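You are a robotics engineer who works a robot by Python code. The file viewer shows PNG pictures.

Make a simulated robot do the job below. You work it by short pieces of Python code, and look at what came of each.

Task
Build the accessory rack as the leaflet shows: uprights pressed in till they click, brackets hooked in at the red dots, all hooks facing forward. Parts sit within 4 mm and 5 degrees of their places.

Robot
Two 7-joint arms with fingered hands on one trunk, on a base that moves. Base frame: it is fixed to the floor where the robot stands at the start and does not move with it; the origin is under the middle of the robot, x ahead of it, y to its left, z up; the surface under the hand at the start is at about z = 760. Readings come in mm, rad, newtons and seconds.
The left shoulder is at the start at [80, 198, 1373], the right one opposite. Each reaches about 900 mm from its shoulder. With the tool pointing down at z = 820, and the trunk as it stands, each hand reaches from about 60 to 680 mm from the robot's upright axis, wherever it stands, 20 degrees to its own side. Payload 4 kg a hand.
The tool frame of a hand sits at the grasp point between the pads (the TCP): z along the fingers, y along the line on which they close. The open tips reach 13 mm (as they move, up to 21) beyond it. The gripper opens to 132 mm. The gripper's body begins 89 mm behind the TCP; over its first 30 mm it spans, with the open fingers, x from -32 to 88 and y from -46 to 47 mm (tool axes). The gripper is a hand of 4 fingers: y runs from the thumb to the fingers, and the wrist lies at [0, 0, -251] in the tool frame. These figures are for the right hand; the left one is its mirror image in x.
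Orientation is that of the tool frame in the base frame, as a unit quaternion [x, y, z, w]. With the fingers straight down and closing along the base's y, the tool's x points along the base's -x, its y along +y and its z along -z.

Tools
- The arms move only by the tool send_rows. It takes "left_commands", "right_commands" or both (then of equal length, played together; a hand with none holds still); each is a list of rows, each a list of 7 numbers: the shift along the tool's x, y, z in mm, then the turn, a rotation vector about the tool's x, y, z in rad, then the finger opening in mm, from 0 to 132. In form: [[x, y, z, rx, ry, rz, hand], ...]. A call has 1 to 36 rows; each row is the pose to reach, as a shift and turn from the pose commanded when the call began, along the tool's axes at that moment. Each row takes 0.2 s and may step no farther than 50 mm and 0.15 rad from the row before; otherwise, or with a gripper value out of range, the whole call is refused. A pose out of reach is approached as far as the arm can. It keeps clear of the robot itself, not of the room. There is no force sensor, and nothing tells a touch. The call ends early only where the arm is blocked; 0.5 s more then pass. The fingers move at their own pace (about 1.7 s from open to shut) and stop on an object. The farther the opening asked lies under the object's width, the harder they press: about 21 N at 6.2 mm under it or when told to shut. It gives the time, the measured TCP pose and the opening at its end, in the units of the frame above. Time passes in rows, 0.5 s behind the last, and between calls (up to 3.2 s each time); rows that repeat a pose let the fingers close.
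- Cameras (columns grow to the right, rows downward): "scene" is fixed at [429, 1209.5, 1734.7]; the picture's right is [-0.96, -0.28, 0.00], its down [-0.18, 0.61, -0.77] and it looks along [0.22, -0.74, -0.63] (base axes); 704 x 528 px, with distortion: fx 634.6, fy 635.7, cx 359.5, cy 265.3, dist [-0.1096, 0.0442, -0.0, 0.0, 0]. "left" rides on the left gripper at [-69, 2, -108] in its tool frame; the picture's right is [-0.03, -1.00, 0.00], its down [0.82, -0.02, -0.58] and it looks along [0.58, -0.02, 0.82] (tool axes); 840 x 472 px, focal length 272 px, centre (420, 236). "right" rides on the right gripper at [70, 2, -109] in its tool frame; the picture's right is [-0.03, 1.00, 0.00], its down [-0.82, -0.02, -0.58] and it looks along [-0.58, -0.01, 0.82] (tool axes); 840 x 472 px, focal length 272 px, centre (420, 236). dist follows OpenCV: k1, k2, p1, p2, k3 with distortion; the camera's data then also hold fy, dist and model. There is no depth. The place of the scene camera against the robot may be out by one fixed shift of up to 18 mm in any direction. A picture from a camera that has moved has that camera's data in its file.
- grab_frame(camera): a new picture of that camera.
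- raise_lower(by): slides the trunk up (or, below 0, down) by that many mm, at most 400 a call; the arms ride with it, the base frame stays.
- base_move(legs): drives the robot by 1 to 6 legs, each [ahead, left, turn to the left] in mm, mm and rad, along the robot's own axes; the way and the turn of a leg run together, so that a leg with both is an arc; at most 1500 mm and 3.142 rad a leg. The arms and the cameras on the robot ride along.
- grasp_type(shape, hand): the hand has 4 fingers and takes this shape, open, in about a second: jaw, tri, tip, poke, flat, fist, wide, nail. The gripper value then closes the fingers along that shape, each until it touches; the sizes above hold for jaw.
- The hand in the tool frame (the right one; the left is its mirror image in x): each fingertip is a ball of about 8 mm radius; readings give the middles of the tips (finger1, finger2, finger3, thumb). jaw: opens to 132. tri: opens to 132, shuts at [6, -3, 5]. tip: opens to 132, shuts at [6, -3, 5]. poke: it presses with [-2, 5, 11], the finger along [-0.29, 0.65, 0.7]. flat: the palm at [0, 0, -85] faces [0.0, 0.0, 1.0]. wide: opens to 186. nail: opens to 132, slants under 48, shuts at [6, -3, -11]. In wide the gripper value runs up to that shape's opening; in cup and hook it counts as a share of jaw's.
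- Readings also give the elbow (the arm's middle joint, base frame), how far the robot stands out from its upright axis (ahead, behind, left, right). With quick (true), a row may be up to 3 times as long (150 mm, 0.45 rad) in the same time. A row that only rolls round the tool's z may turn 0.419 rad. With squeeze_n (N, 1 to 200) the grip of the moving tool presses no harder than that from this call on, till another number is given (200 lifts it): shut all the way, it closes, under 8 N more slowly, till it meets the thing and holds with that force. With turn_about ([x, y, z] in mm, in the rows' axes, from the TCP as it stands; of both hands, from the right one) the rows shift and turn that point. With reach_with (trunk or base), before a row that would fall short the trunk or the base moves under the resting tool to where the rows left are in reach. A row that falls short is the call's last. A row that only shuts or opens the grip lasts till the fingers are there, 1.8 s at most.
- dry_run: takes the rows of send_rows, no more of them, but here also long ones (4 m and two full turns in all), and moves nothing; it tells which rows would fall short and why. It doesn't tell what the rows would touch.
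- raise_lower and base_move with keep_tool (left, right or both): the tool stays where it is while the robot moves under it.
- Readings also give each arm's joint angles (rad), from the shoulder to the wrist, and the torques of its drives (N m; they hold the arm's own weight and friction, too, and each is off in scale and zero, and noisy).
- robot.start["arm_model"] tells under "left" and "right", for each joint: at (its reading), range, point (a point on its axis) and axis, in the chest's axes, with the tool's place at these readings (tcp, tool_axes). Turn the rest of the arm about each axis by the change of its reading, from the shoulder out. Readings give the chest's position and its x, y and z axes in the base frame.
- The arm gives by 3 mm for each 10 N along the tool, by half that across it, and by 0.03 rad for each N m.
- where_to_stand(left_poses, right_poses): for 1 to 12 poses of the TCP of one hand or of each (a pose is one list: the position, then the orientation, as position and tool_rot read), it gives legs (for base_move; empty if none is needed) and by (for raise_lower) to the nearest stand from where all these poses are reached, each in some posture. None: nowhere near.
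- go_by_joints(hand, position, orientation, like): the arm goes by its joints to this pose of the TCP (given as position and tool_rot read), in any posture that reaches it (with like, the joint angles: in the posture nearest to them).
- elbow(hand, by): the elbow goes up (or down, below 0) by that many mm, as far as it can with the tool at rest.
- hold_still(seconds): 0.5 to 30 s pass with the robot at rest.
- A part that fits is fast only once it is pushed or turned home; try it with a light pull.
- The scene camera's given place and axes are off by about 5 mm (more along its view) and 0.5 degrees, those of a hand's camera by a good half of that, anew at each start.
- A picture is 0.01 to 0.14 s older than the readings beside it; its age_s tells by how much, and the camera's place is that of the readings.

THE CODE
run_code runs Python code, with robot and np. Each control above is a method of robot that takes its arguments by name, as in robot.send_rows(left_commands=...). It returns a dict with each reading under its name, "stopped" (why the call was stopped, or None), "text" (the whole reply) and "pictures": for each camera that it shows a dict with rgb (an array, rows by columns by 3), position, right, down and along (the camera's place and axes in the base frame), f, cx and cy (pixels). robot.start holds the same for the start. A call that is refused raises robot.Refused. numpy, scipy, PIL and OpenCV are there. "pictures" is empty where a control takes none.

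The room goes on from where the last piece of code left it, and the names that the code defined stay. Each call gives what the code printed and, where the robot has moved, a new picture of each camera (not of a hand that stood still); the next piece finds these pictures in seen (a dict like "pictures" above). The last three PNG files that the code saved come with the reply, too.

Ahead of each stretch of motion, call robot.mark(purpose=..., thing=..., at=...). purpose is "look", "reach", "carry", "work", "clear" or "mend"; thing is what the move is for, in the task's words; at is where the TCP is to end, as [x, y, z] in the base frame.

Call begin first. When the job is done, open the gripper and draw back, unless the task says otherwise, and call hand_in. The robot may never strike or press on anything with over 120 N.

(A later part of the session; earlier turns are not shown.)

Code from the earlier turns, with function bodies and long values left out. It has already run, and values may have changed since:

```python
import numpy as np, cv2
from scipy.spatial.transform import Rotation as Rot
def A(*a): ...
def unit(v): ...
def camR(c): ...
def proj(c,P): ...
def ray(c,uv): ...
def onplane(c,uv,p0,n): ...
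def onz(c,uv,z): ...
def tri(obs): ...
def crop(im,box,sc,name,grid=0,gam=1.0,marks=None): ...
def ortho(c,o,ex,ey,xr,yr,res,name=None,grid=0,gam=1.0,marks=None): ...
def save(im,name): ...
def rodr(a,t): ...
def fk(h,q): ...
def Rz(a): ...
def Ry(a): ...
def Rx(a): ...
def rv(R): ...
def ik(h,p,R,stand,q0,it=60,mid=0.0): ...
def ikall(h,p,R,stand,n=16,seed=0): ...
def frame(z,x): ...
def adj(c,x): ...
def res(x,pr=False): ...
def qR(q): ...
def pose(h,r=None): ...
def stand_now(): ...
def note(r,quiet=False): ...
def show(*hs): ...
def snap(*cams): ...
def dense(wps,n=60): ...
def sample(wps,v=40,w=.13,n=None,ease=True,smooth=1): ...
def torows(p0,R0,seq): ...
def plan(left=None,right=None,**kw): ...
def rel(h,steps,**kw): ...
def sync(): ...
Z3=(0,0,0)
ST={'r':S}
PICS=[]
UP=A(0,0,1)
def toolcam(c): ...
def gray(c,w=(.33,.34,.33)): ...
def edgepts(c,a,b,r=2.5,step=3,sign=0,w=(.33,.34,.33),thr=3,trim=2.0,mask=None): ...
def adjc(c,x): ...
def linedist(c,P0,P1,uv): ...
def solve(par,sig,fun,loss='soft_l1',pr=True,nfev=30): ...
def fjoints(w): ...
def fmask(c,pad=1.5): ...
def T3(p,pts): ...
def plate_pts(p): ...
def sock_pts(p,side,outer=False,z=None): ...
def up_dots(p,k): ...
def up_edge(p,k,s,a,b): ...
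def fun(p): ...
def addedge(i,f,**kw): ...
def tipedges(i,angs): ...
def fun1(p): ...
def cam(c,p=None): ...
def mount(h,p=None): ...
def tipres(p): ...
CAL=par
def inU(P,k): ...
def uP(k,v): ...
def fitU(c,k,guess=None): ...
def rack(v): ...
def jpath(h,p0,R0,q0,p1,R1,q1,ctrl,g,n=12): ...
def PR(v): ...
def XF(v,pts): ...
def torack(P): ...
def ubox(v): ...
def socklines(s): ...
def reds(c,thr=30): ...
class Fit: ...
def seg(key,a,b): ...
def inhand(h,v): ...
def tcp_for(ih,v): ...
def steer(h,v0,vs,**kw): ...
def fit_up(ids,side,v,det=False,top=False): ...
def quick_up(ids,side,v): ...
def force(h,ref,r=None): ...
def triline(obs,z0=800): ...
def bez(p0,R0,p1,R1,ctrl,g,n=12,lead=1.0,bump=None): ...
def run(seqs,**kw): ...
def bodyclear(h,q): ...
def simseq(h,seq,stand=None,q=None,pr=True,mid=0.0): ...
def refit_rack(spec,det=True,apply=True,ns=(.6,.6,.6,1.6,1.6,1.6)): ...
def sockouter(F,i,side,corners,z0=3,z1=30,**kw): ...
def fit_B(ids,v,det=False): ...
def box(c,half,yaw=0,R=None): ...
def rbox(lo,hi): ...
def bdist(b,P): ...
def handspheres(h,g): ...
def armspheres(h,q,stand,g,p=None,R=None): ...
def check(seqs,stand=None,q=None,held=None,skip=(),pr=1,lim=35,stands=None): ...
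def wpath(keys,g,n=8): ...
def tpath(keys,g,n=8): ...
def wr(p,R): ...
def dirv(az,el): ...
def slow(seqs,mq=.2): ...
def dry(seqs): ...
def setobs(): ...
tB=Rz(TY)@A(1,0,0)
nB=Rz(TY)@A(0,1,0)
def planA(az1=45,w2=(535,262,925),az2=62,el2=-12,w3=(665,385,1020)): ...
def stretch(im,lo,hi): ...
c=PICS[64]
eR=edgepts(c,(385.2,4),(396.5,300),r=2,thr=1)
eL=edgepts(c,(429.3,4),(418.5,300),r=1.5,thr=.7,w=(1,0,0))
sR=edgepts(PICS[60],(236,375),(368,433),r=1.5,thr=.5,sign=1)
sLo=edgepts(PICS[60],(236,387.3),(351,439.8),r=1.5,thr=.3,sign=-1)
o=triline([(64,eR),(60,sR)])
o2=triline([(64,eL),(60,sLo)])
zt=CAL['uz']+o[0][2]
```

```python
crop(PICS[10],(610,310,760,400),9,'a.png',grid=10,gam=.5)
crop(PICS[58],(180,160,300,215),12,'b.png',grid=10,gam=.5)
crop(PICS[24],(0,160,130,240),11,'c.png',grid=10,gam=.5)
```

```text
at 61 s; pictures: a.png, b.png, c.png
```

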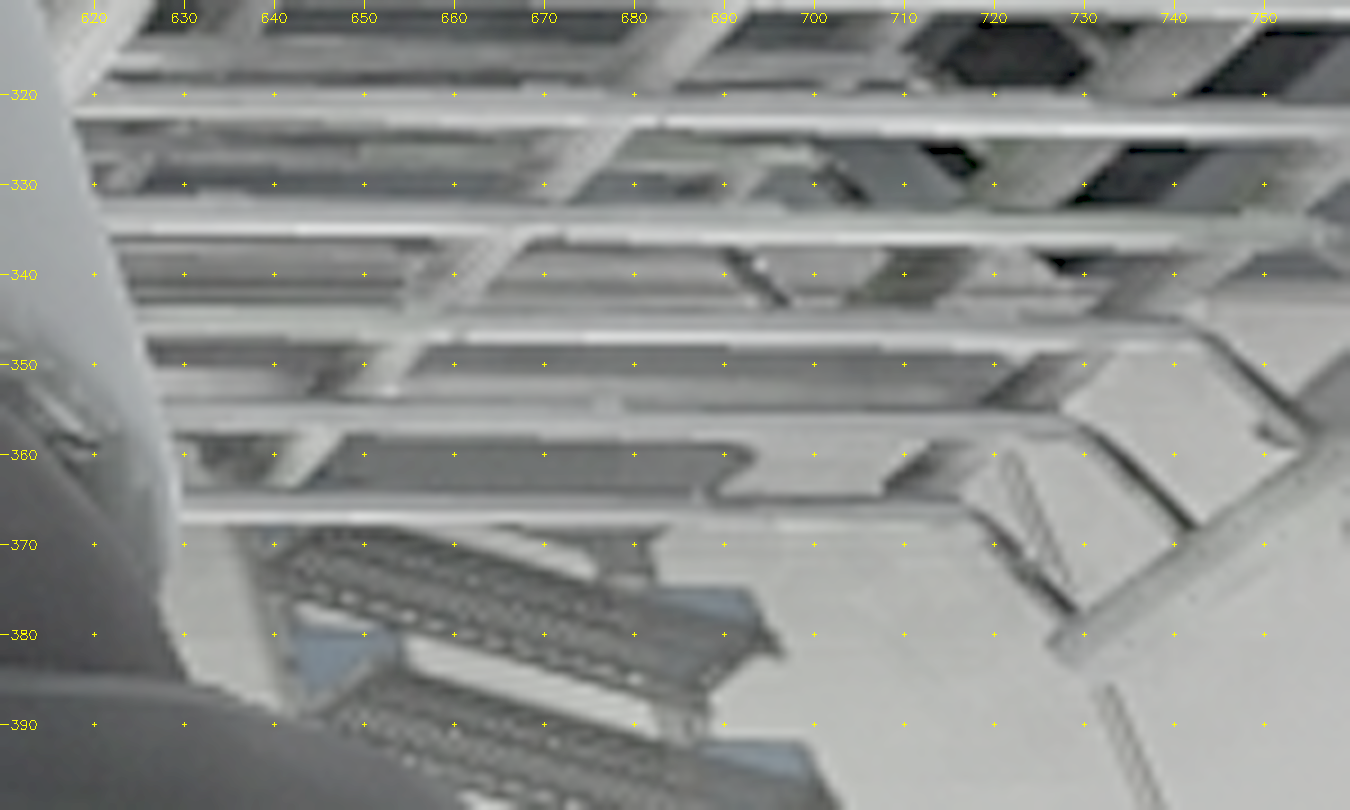

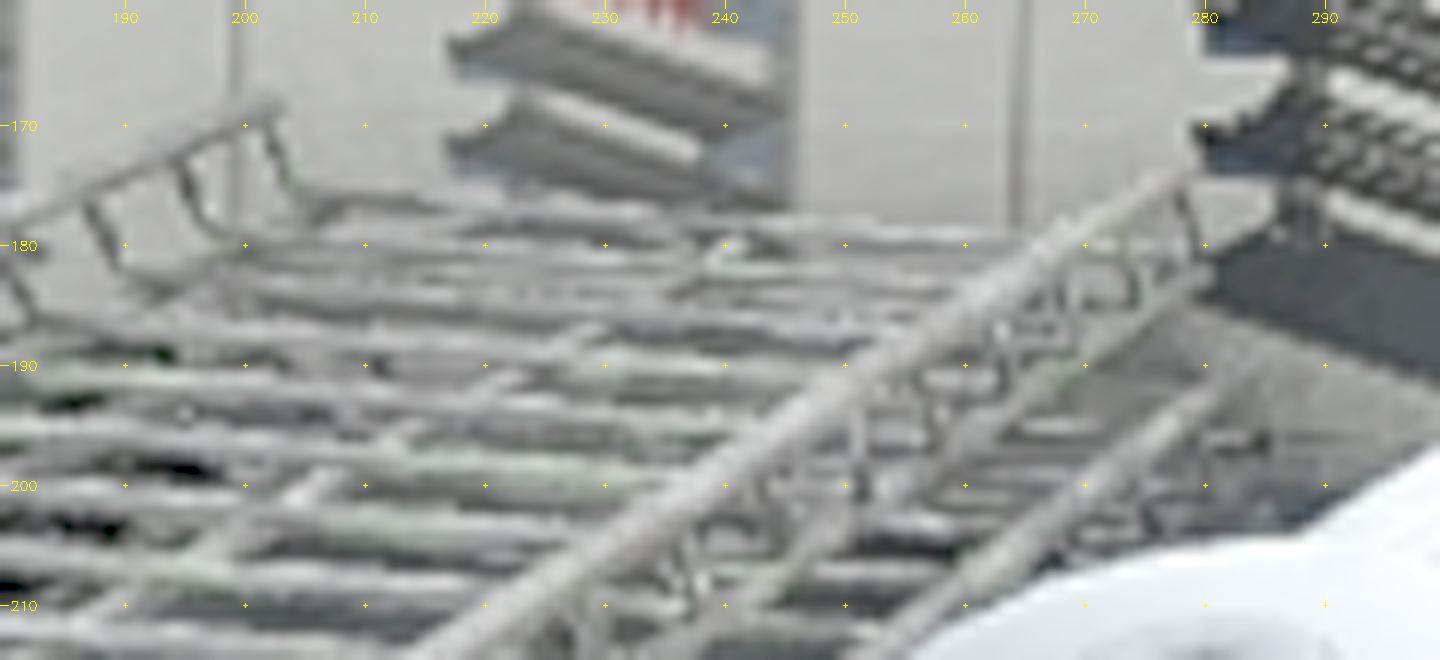

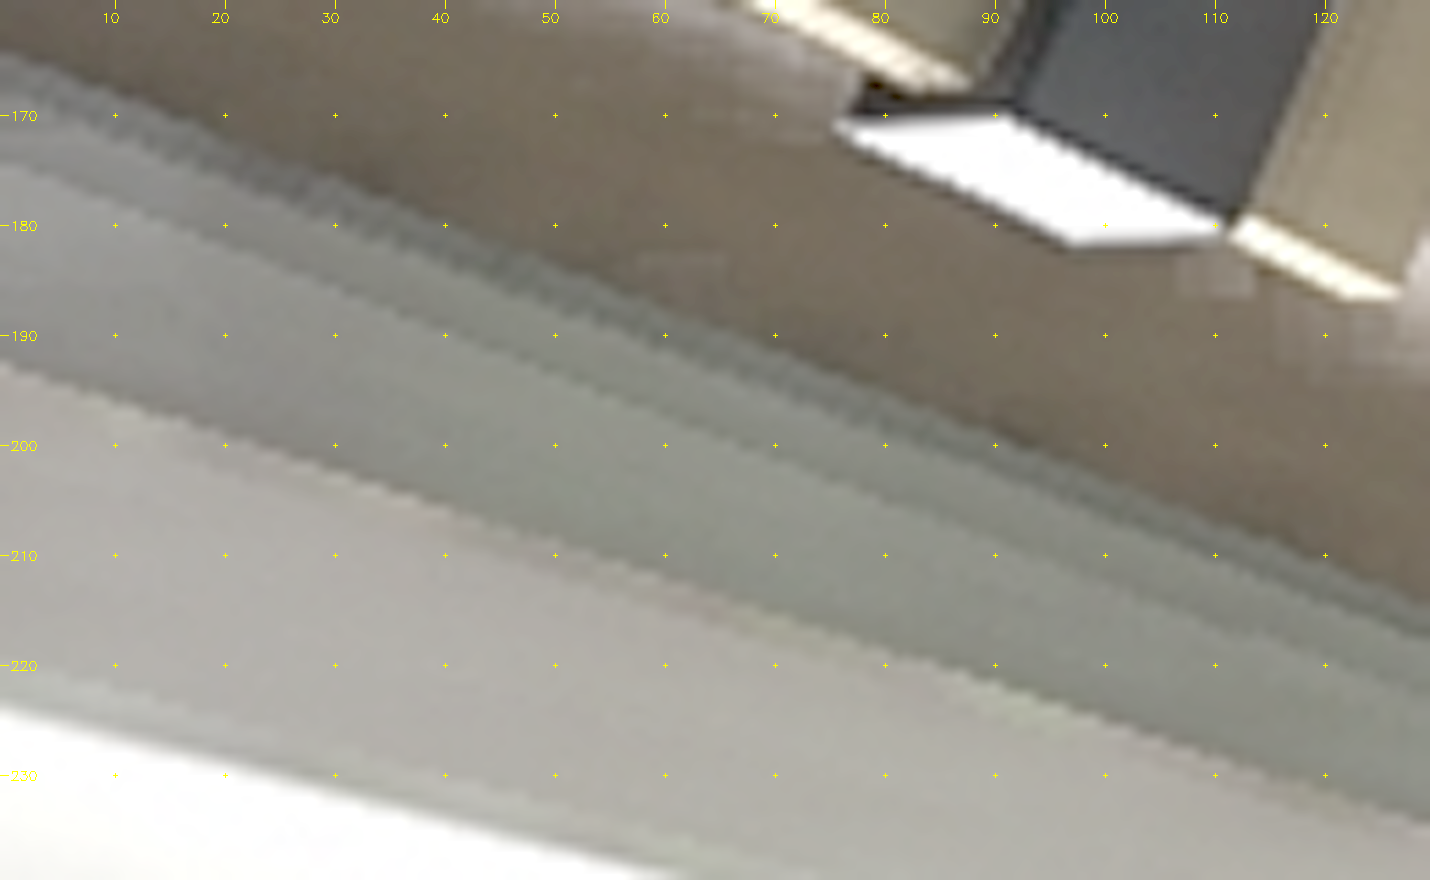

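```python
print('lower left rim',triline([(38,[(149,275),(180,316)]),(40,[(124,282),(168,335)]),(32,[(129,205),(146,272)]),(11,[(808,0),(690,160)])]))
print('upper left rim',triline([(38,[(95,277),(163.5,356)]),(40,[(62,301),(141,377)]),(32,[(102,201),(122,291)]),(64,[(355.5,0),(376.3,332)])]))
st=stand_now(); Q,I,Wc=check({},stands=[(st[0]+30*s,st[1]+60*s,st[2],st[3]) for s in np.linspace(0,1,5)],lim=70)
robot.mark(purpose='reach',thing='top bar (free it from the shelves)',at=uP('B',[115,254,6]).round().tolist())
note(robot.base_move(legs=[[30,60,0]])); sync(); show(); ids=[c['id'] for c in snap('scene','left','right')]
RP=frame(-UP*np.cos(.07)-nB*np.sin(.07),tB)
sq=plan(left=[(uP('B',[115,258,60]),RP,132),(uP('B',[115,257,40]),RP,132)],v=12,n=6); check(sq); dry(sq)
c=dict(PICS[ids[1]]); c['rgb']=stretch(c['rgb'],10,130); crop(c,(230,0,420,330),4.2,'a.png',grid=20)
```

```text
lower left rim (array([177. , 161.3,  -7.3]), array([-0.8,  2.7, -2.4,  1.8, -3.9,  2.6, -2.5,  4.2]))
upper left rim (array([166. , 159.7,  25.4]), array([ 3.2,  2.3, -2.3, -1.5, -1. , -0.7, -0.2,  0.2]))
  clear: right/finger/hooks 34@2; left/finger/shelves 44@0; right/finger/upR 45@4; arms 282@(0, 'upper', 'upper')
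left p [802.4 612.2 866.2] x [0.98, -0.199, -0.0018] z [-0.0022, -0.0018, -1.0] w 46.0 q [0.55 0.48 0.33 0.88 2.44 2.07 0.12] elb [538.7, 448.0, 1124.8]
right p [ 716.2 -171.3  902.4] x [-0.0548, -0.8199, -0.5699] z [0.0379, 0.5686, -0.8217] w 131.8 q [ 0.62 -0.12  0.95  0.85  2.65  2.59 -1.46] elb [451.4, -139.0, 1108.2]
t 63.0 stand [ 271.6  136.6    0.1 1362.5]
pic 66 scene
pic 67 left
pic 68 right
left rows 6 {'err': 0.04, 'dq': 0.03, 'q6': 1.96, 'lim': 0.31} q [0.57 0.5  0.24 0.82 2.55 1.96 0.15]
  clear: left/finger/shelves 14@5; left/column 176@1; arms 282@(0, 'upper', 'upper')
DRY ['every row is in reach']
at 63 s; pictures: scene, right, left, a.png
```

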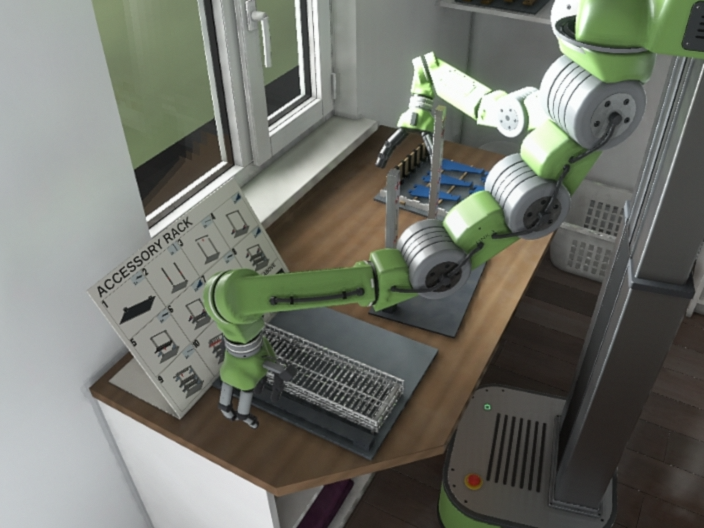

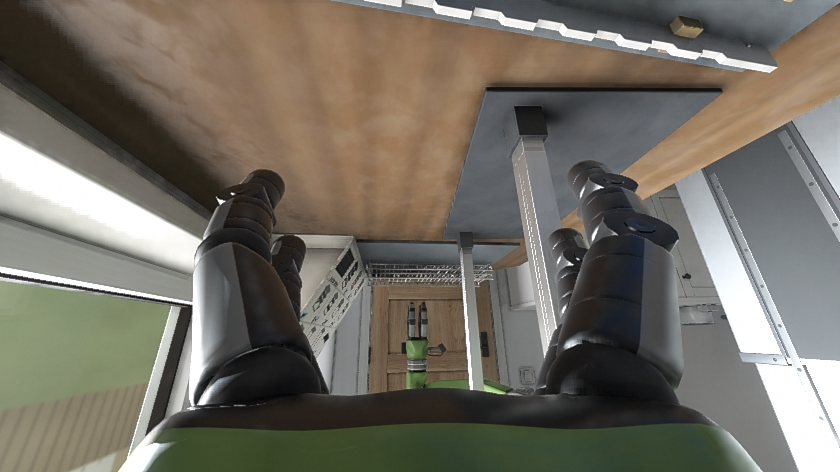

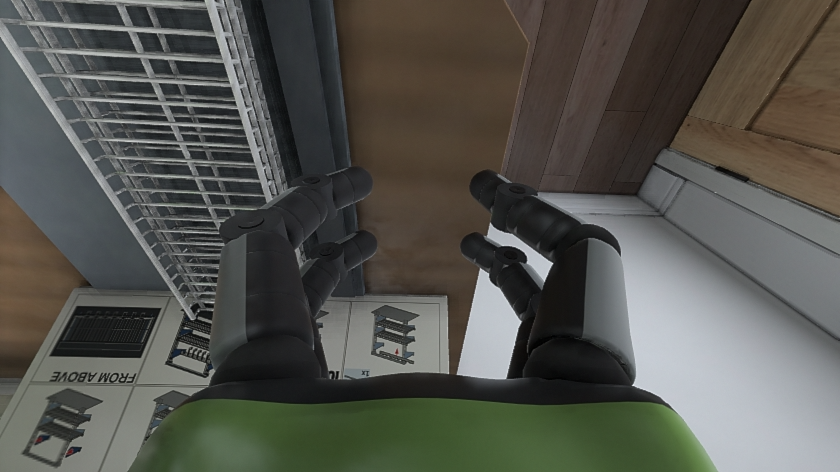

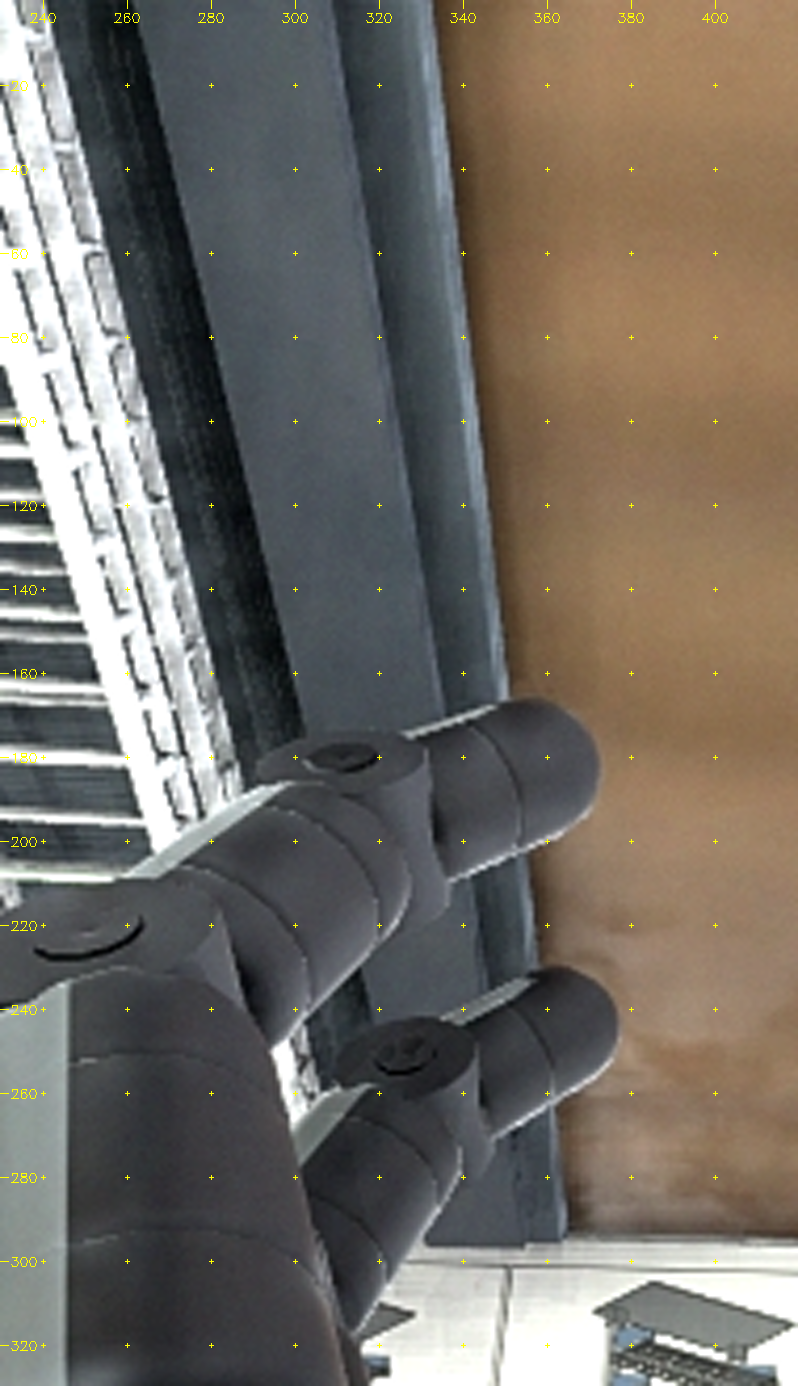

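```python
c=PICS[67]
eR2=edgepts(c,(263.5,4),(301,168),r=2,thr=1); eL2=edgepts(c,(310,4),(335.5,168),r=2,thr=.7)
print('right top edge',triline([(64,eR),(67,eR2)])[0],'left top / low',triline([(64,eL),(67,eL2)])[0])
print('tray edge',triline([(64,[(443,0),(423.3,303)]),(67,[(332,0),(364.3,290)])]))
print('upper rim',triline([(64,[(355.5,0),(376.3,332)]),(67,[(211,0),(267,200)])]))
refit_rack([(68,[0,2,3])],apply=False)
crop(c,(195,0,300,130),10,'a.png',grid=10,gam=.6)
for z in(0,4,8): print(z,inU(onz(cam(67),[(231.5,0),(279,190)],785.2+z),'B'))
```

```text
right top edge [176.5 177.3  -4.8] left top / low [201.7 202.5  -8.9]
tray edge (array([211.2, 208.7, -26.3]), array([ 0.1, -0.1, -0.1,  0.1]))
upper rim (array([166.1, 158.6,  23.8]), array([ 0.4, -0.8, -1. ,  1.4]))
   rack [650.7   63.01 766.24  -6.58] +- [0.84 1.78 0.01 0.14]
   n 72 median|r| 0.1 >3: 2
  E [(68, 31, -0.04), (68, 28, -0.05), (68, 13, -0.01)]
  P []
  n {68: [0.1, -0.3, 0.1, 0.0, 0.1, 0.9]}
0 [[ 36.37 162.61   0.04]
 [149.66 158.02   0.04]]
4 [[ 36.74 164.74   4.04]
 [147.7  160.23   4.04]]
8 [[ 37.11 166.86   8.04]
 [145.74 162.45   8.04]]
at 63 s; pictures: a.png
```

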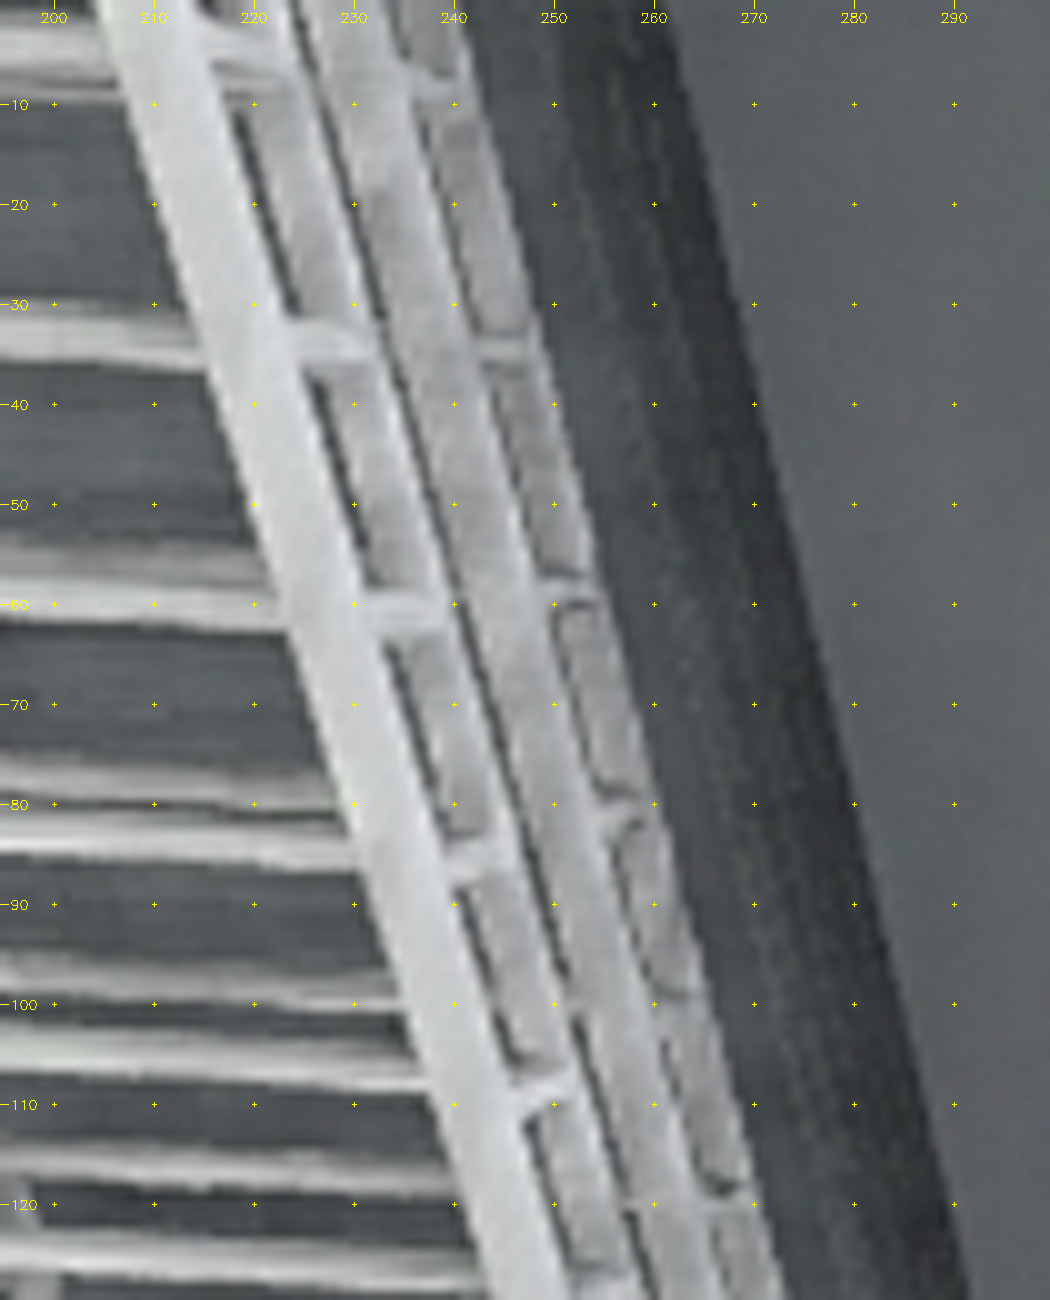

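```python
run(sq)
p,R=pose('left'); tip=inU(p+R@A(0,74,5),'B'); print('inner tip',tip); ref=ST['r']
def dB(v): return Rz(CAL['uB'][2])@A(v)
goal=[(115,182,22),(115,180,9),(115,177,5.3),(115,171,5.3),(115,163,5.3),(115,155,5.3),(115,148,5.3),(115,143,5.3)]
robot.mark(purpose='work',thing='shelf stack (slide it clear of the top bar)',at=uP('B',[115,217,5]).round().tolist())
rel('left',[(dB(A(g)-tip),Z3,132) for g in goal]); print('F',force('left',ref))
p,R=pose('left'); print('inner tip',inU(p+R@A(0,74,5),'B')); ids=[c['id'] for c in snap('scene','left','right')]
```

```text
left err [-2.15 -1.92  2.14] rot deg [ 0.18 -0.3   0.24] w 132.0
inner tip [113.66 180.51  42.02]
left p [778.5 562.  790.8] err [-2.79 -3.41  2.37] rot deg [ 0.29 -0.32  0.12] w 130.8
F [ 0.7 -0.8 -1.7 -0.2  0.1 -0. ]
inner tip [114.51 141.41   5.38]
pic 69 scene
pic 70 left
pic 71 right
at 67 s; pictures: scene, right, left
```

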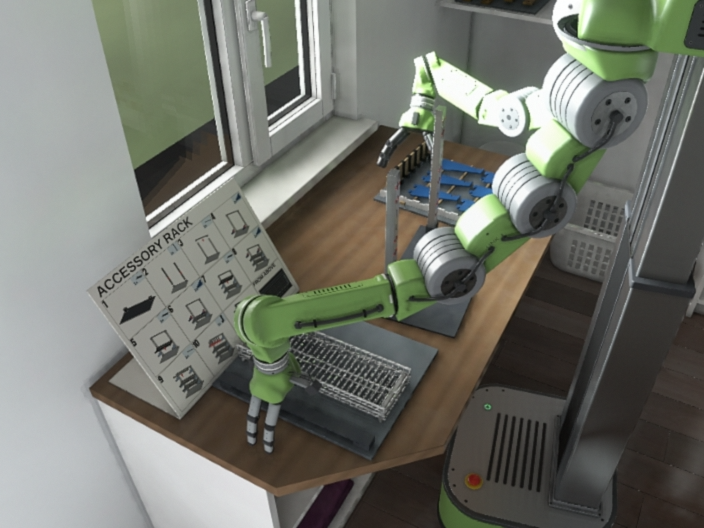

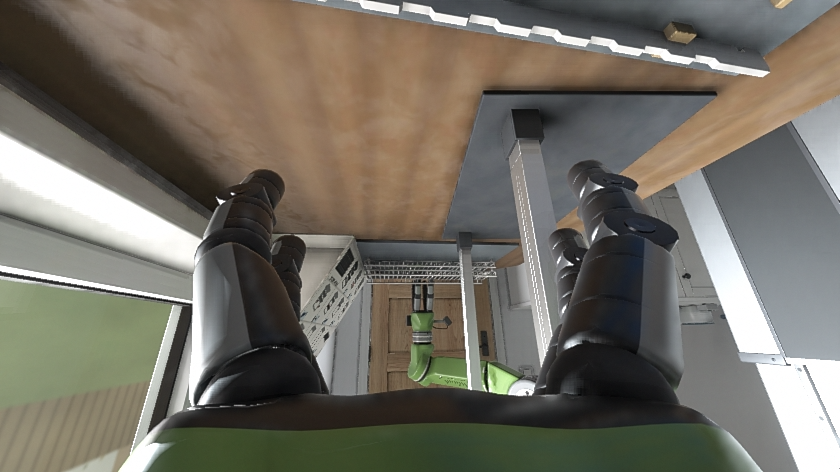

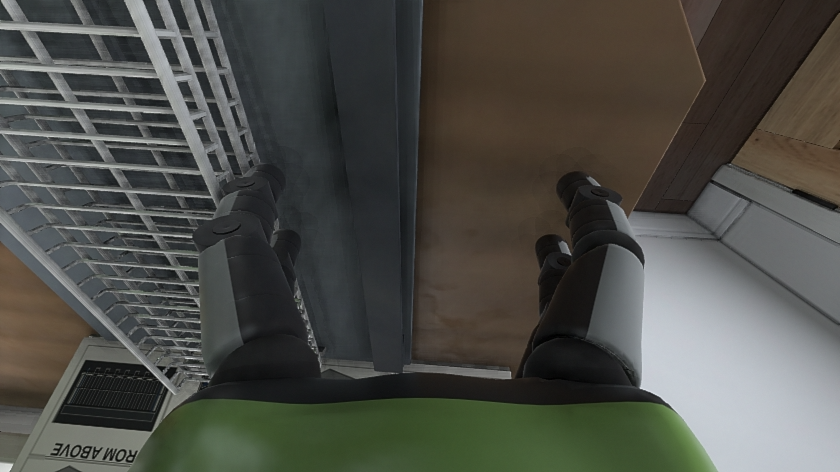

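```python
c=PICS[70]
eR3=edgepts(c,(319.5,6),(373,360),r=4,thr=.5); print('bar right edge',triline([(64,eR),(67,eR2),(70,eR3)])[0],len(eR3))
print('rims',inU(onz(cam(70),[(143,0),(215,200)],809.5),'B'),inU(onz(cam(70),[(188,0),(245,170)],789),'B'))
RT=frame(-UP,Rz(CAL['uB'][2]+.2)@A(1,0,0)); gT=uP('B',[117,189.4,782.5-785.16])
robot.mark(purpose='reach',thing='top bar',at=gT.round().tolist())
p0,R0=pose('left'); sq={'left':[[p0+(gT+[0,0,11]-p0)*s+[0,0,3*np.sin(np.pi*s)],Rot.from_rotvec(rv(RT@R0.T)*s).as_matrix()@R0,36] for s in(.03,.12,.3,.55,.8,.95,1)]}
run(sq); ids=[c['id'] for c in snap('scene','left','right')]; print(inU(pose('left')[0],'B'))
c=dict(PICS[ids[1]]); c['rgb']=stretch(c['rgb'],5,110); crop(c,(280,0,560,385),3.5,'a.png',grid=20)
```

```text
bar right edge [176.5 177.6  -5.2] 39
rims [[ 34.76 135.82  24.34]
 [ 98.09 129.83  24.34]] [[ 32.69 133.72   3.84]
 [ 92.96 132.07   3.84]]
left err [-0.26 -0.51  1.1 ] rot deg [-0.07  0.47  0.08] w 42.3
pic 72 scene
pic 73 left
pic 74 right
[116.85 188.85   9.44]
at 69 s; pictures: scene, left, a.png
```

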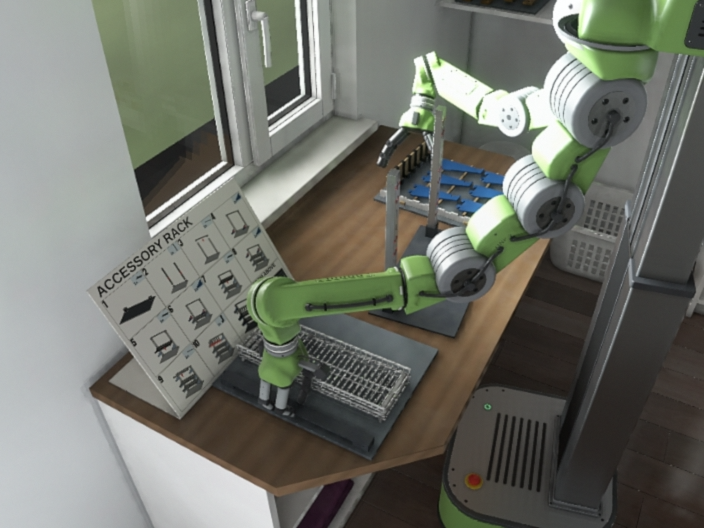

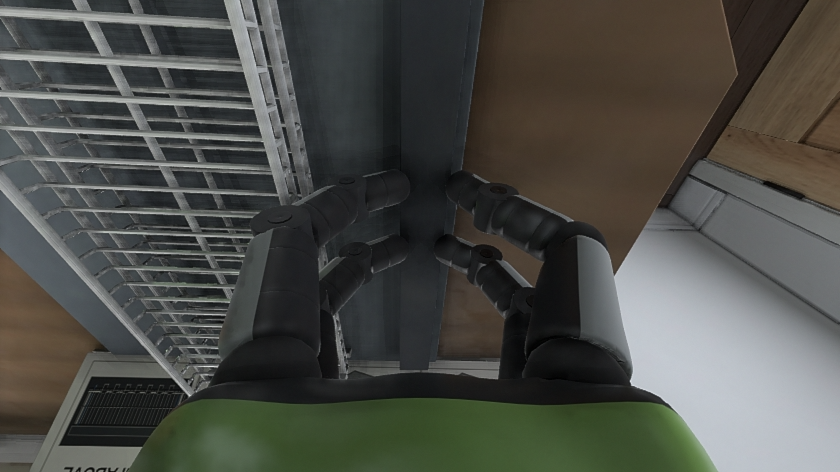

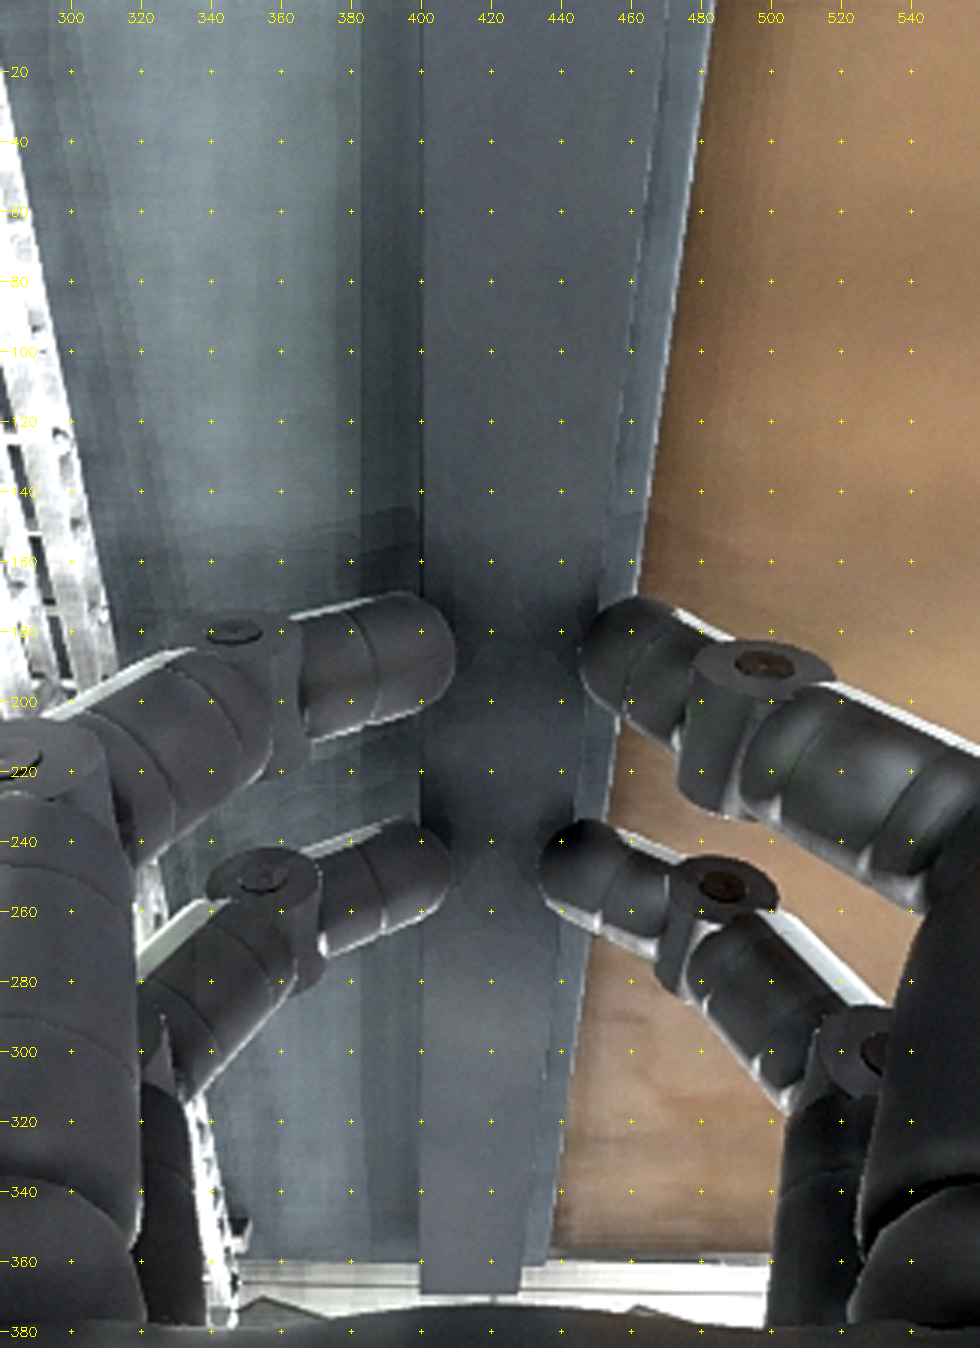

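```python
print(ST['r']['left_fingertips'],ST['r']['left_gripper_width'])
r=note(robot.hold_still(seconds=.5)); print(r['left_fingertips'],r['left_gripper_width'],r['left_position'],r['left_joint torques'])
c=snap('left')
M=mount('left'); crop(c,(280,130,560,300),5,'a.png',grid=20,gam=.5,marks=proj(M,r['left_fingertips']))
```

```text
[[-17.1, 24.8, 5.2], [18.8, 24.2, 4.2], [18.3, -26.6, 5.6], [-19.2, -30.6, 5.1]] 42.3
[[-18.5, 25.9, 5.2], [18.2, 27.3, 5.5], [18.1, -26.3, 5.5], [-19.0, -26.4, 5.1]] 36.5 [775.8, 535.3, 794.4] [-0.33, 13.19, 9.78, 6.32, 0.07, -0.02, 0.04]
pic 75 left
at 69 s; pictures: scene, left, a.png
```

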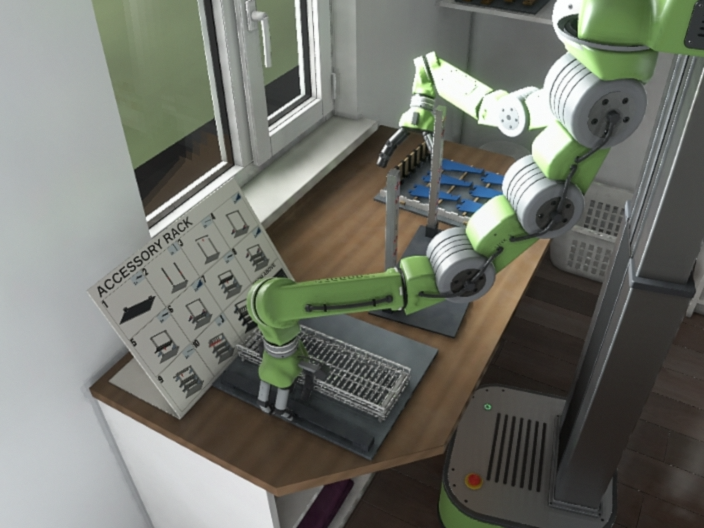

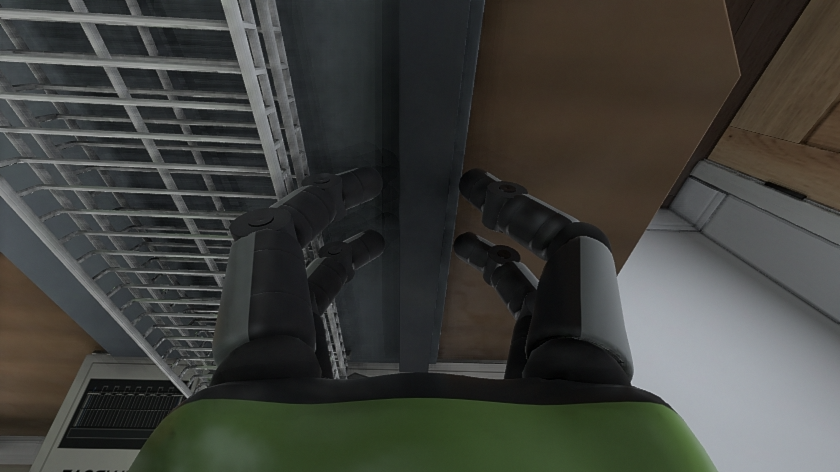

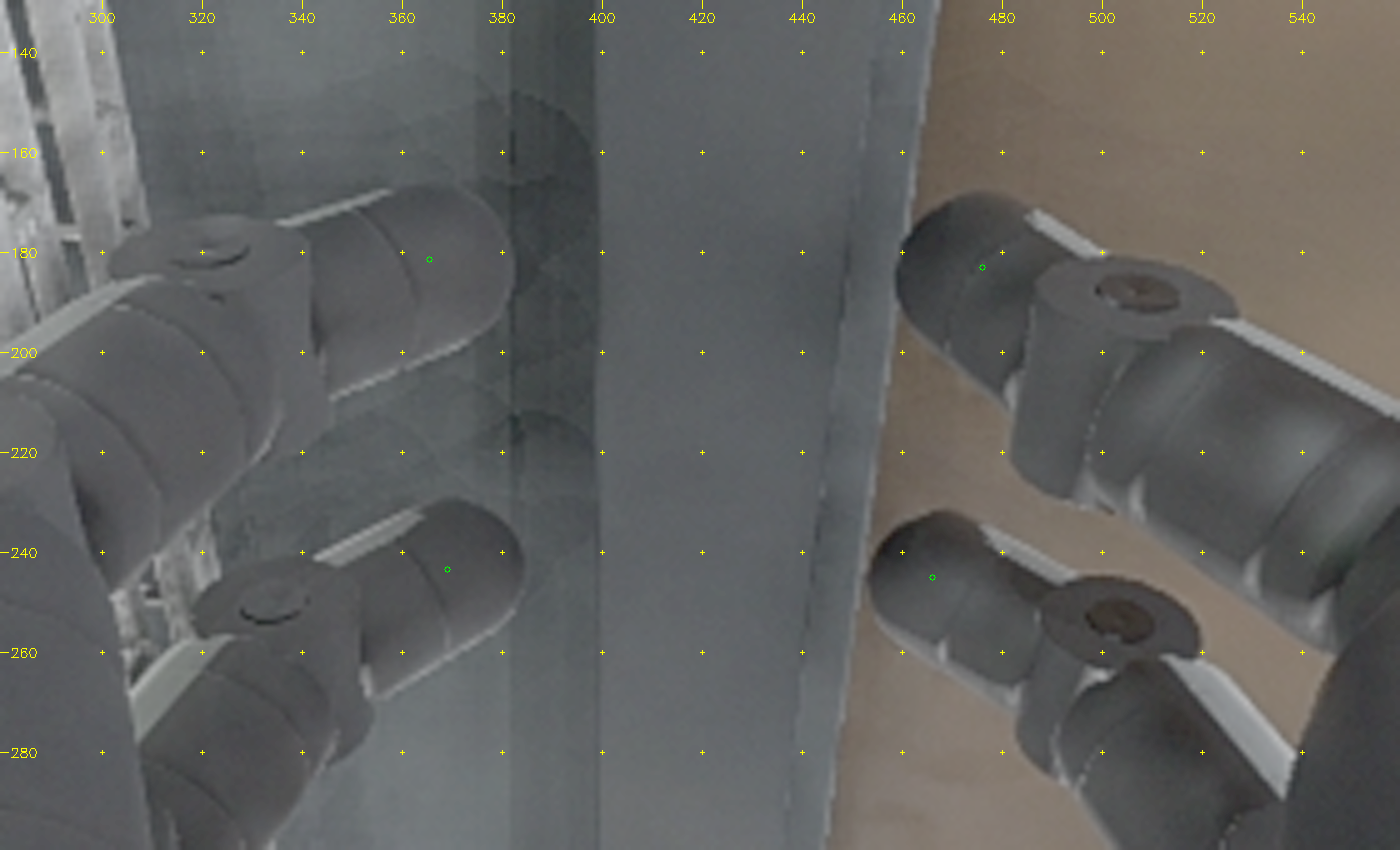

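```python
ref=ST['r']
rel('left',[(nB*1.2+[0,0,-7],Z3,36),(nB*1.5+[0,0,-12],Z3,36),(nB*1.5+[0,0,-12],Z3,0)])
print(ST['r']['left_fingertips'],force('left',ref)); c=snap('left')
robot.mark(purpose='carry',thing='top bar',at=rack([0,0,358]).round().tolist())
if 15<ST['r']['left_gripper_width']<27:
    rel('left',[((0,0,6),Z3,0),((-1,0,16),Z3,0),((-4,1,35),Z3,0),((-10,2,60),Z3,0)])
    print(ST['r']['left_fingertips'],force('left',ref)); ids=[c['id'] for c in snap('scene','left','right')]
    c=dict(PICS[ids[1]]); c['rgb']=stretch(c['rgb'],5,110); crop(c,(280,0,560,385),3.5,'a.png',grid=20)
```

```text
left p [776.8 537.9 780.4] err [ 0.63  0.62 -1.1 ] rot deg [-0.09  0.24  0.08] w 6.5
[[-18.5, 4.1, -0.4], [18.4, 2.5, 0.9], [18.3, -3.2, 0.9], [-18.1, -4.6, 2.5]] [ 1.1  0.5  0.4 -0.2  0.3 -0.1]
pic 76 left
at 72 s; pictures: scene, left
```

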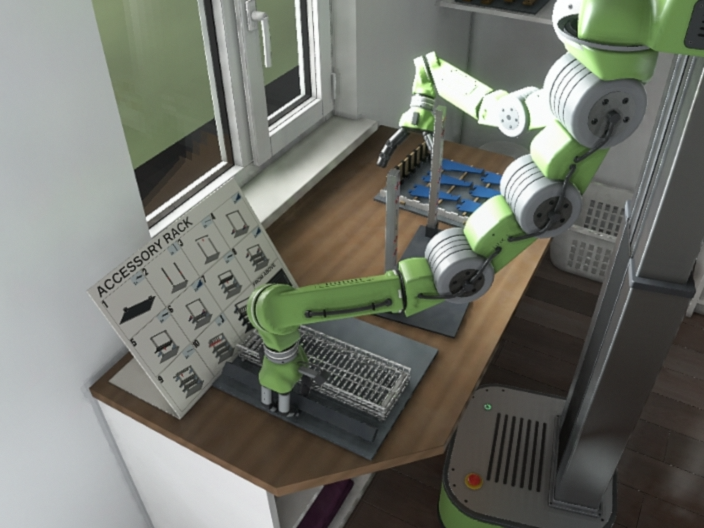

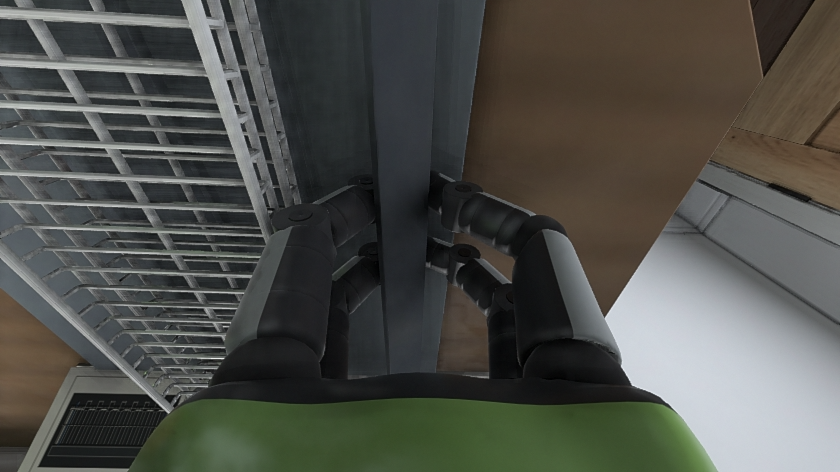

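```python
cs_,cr_=snap('scene','right')
c=dict(PICS[76]); c['rgb']=stretch(c['rgb'],5,100); crop(c,(280,0,560,385),3.5,'a.png',grid=20)
c=dict(cs_); c['rgb']=stretch(c['rgb'],15,110); crop(c,(205,345,395,465),8,'b.png',grid=10)
crop(cr_,(350,235,510,320),9,'c.png',grid=10,gam=.7)
```

```text
pic 77 scene
pic 78 right
at 72 s; pictures: a.png, b.png, c.png
```

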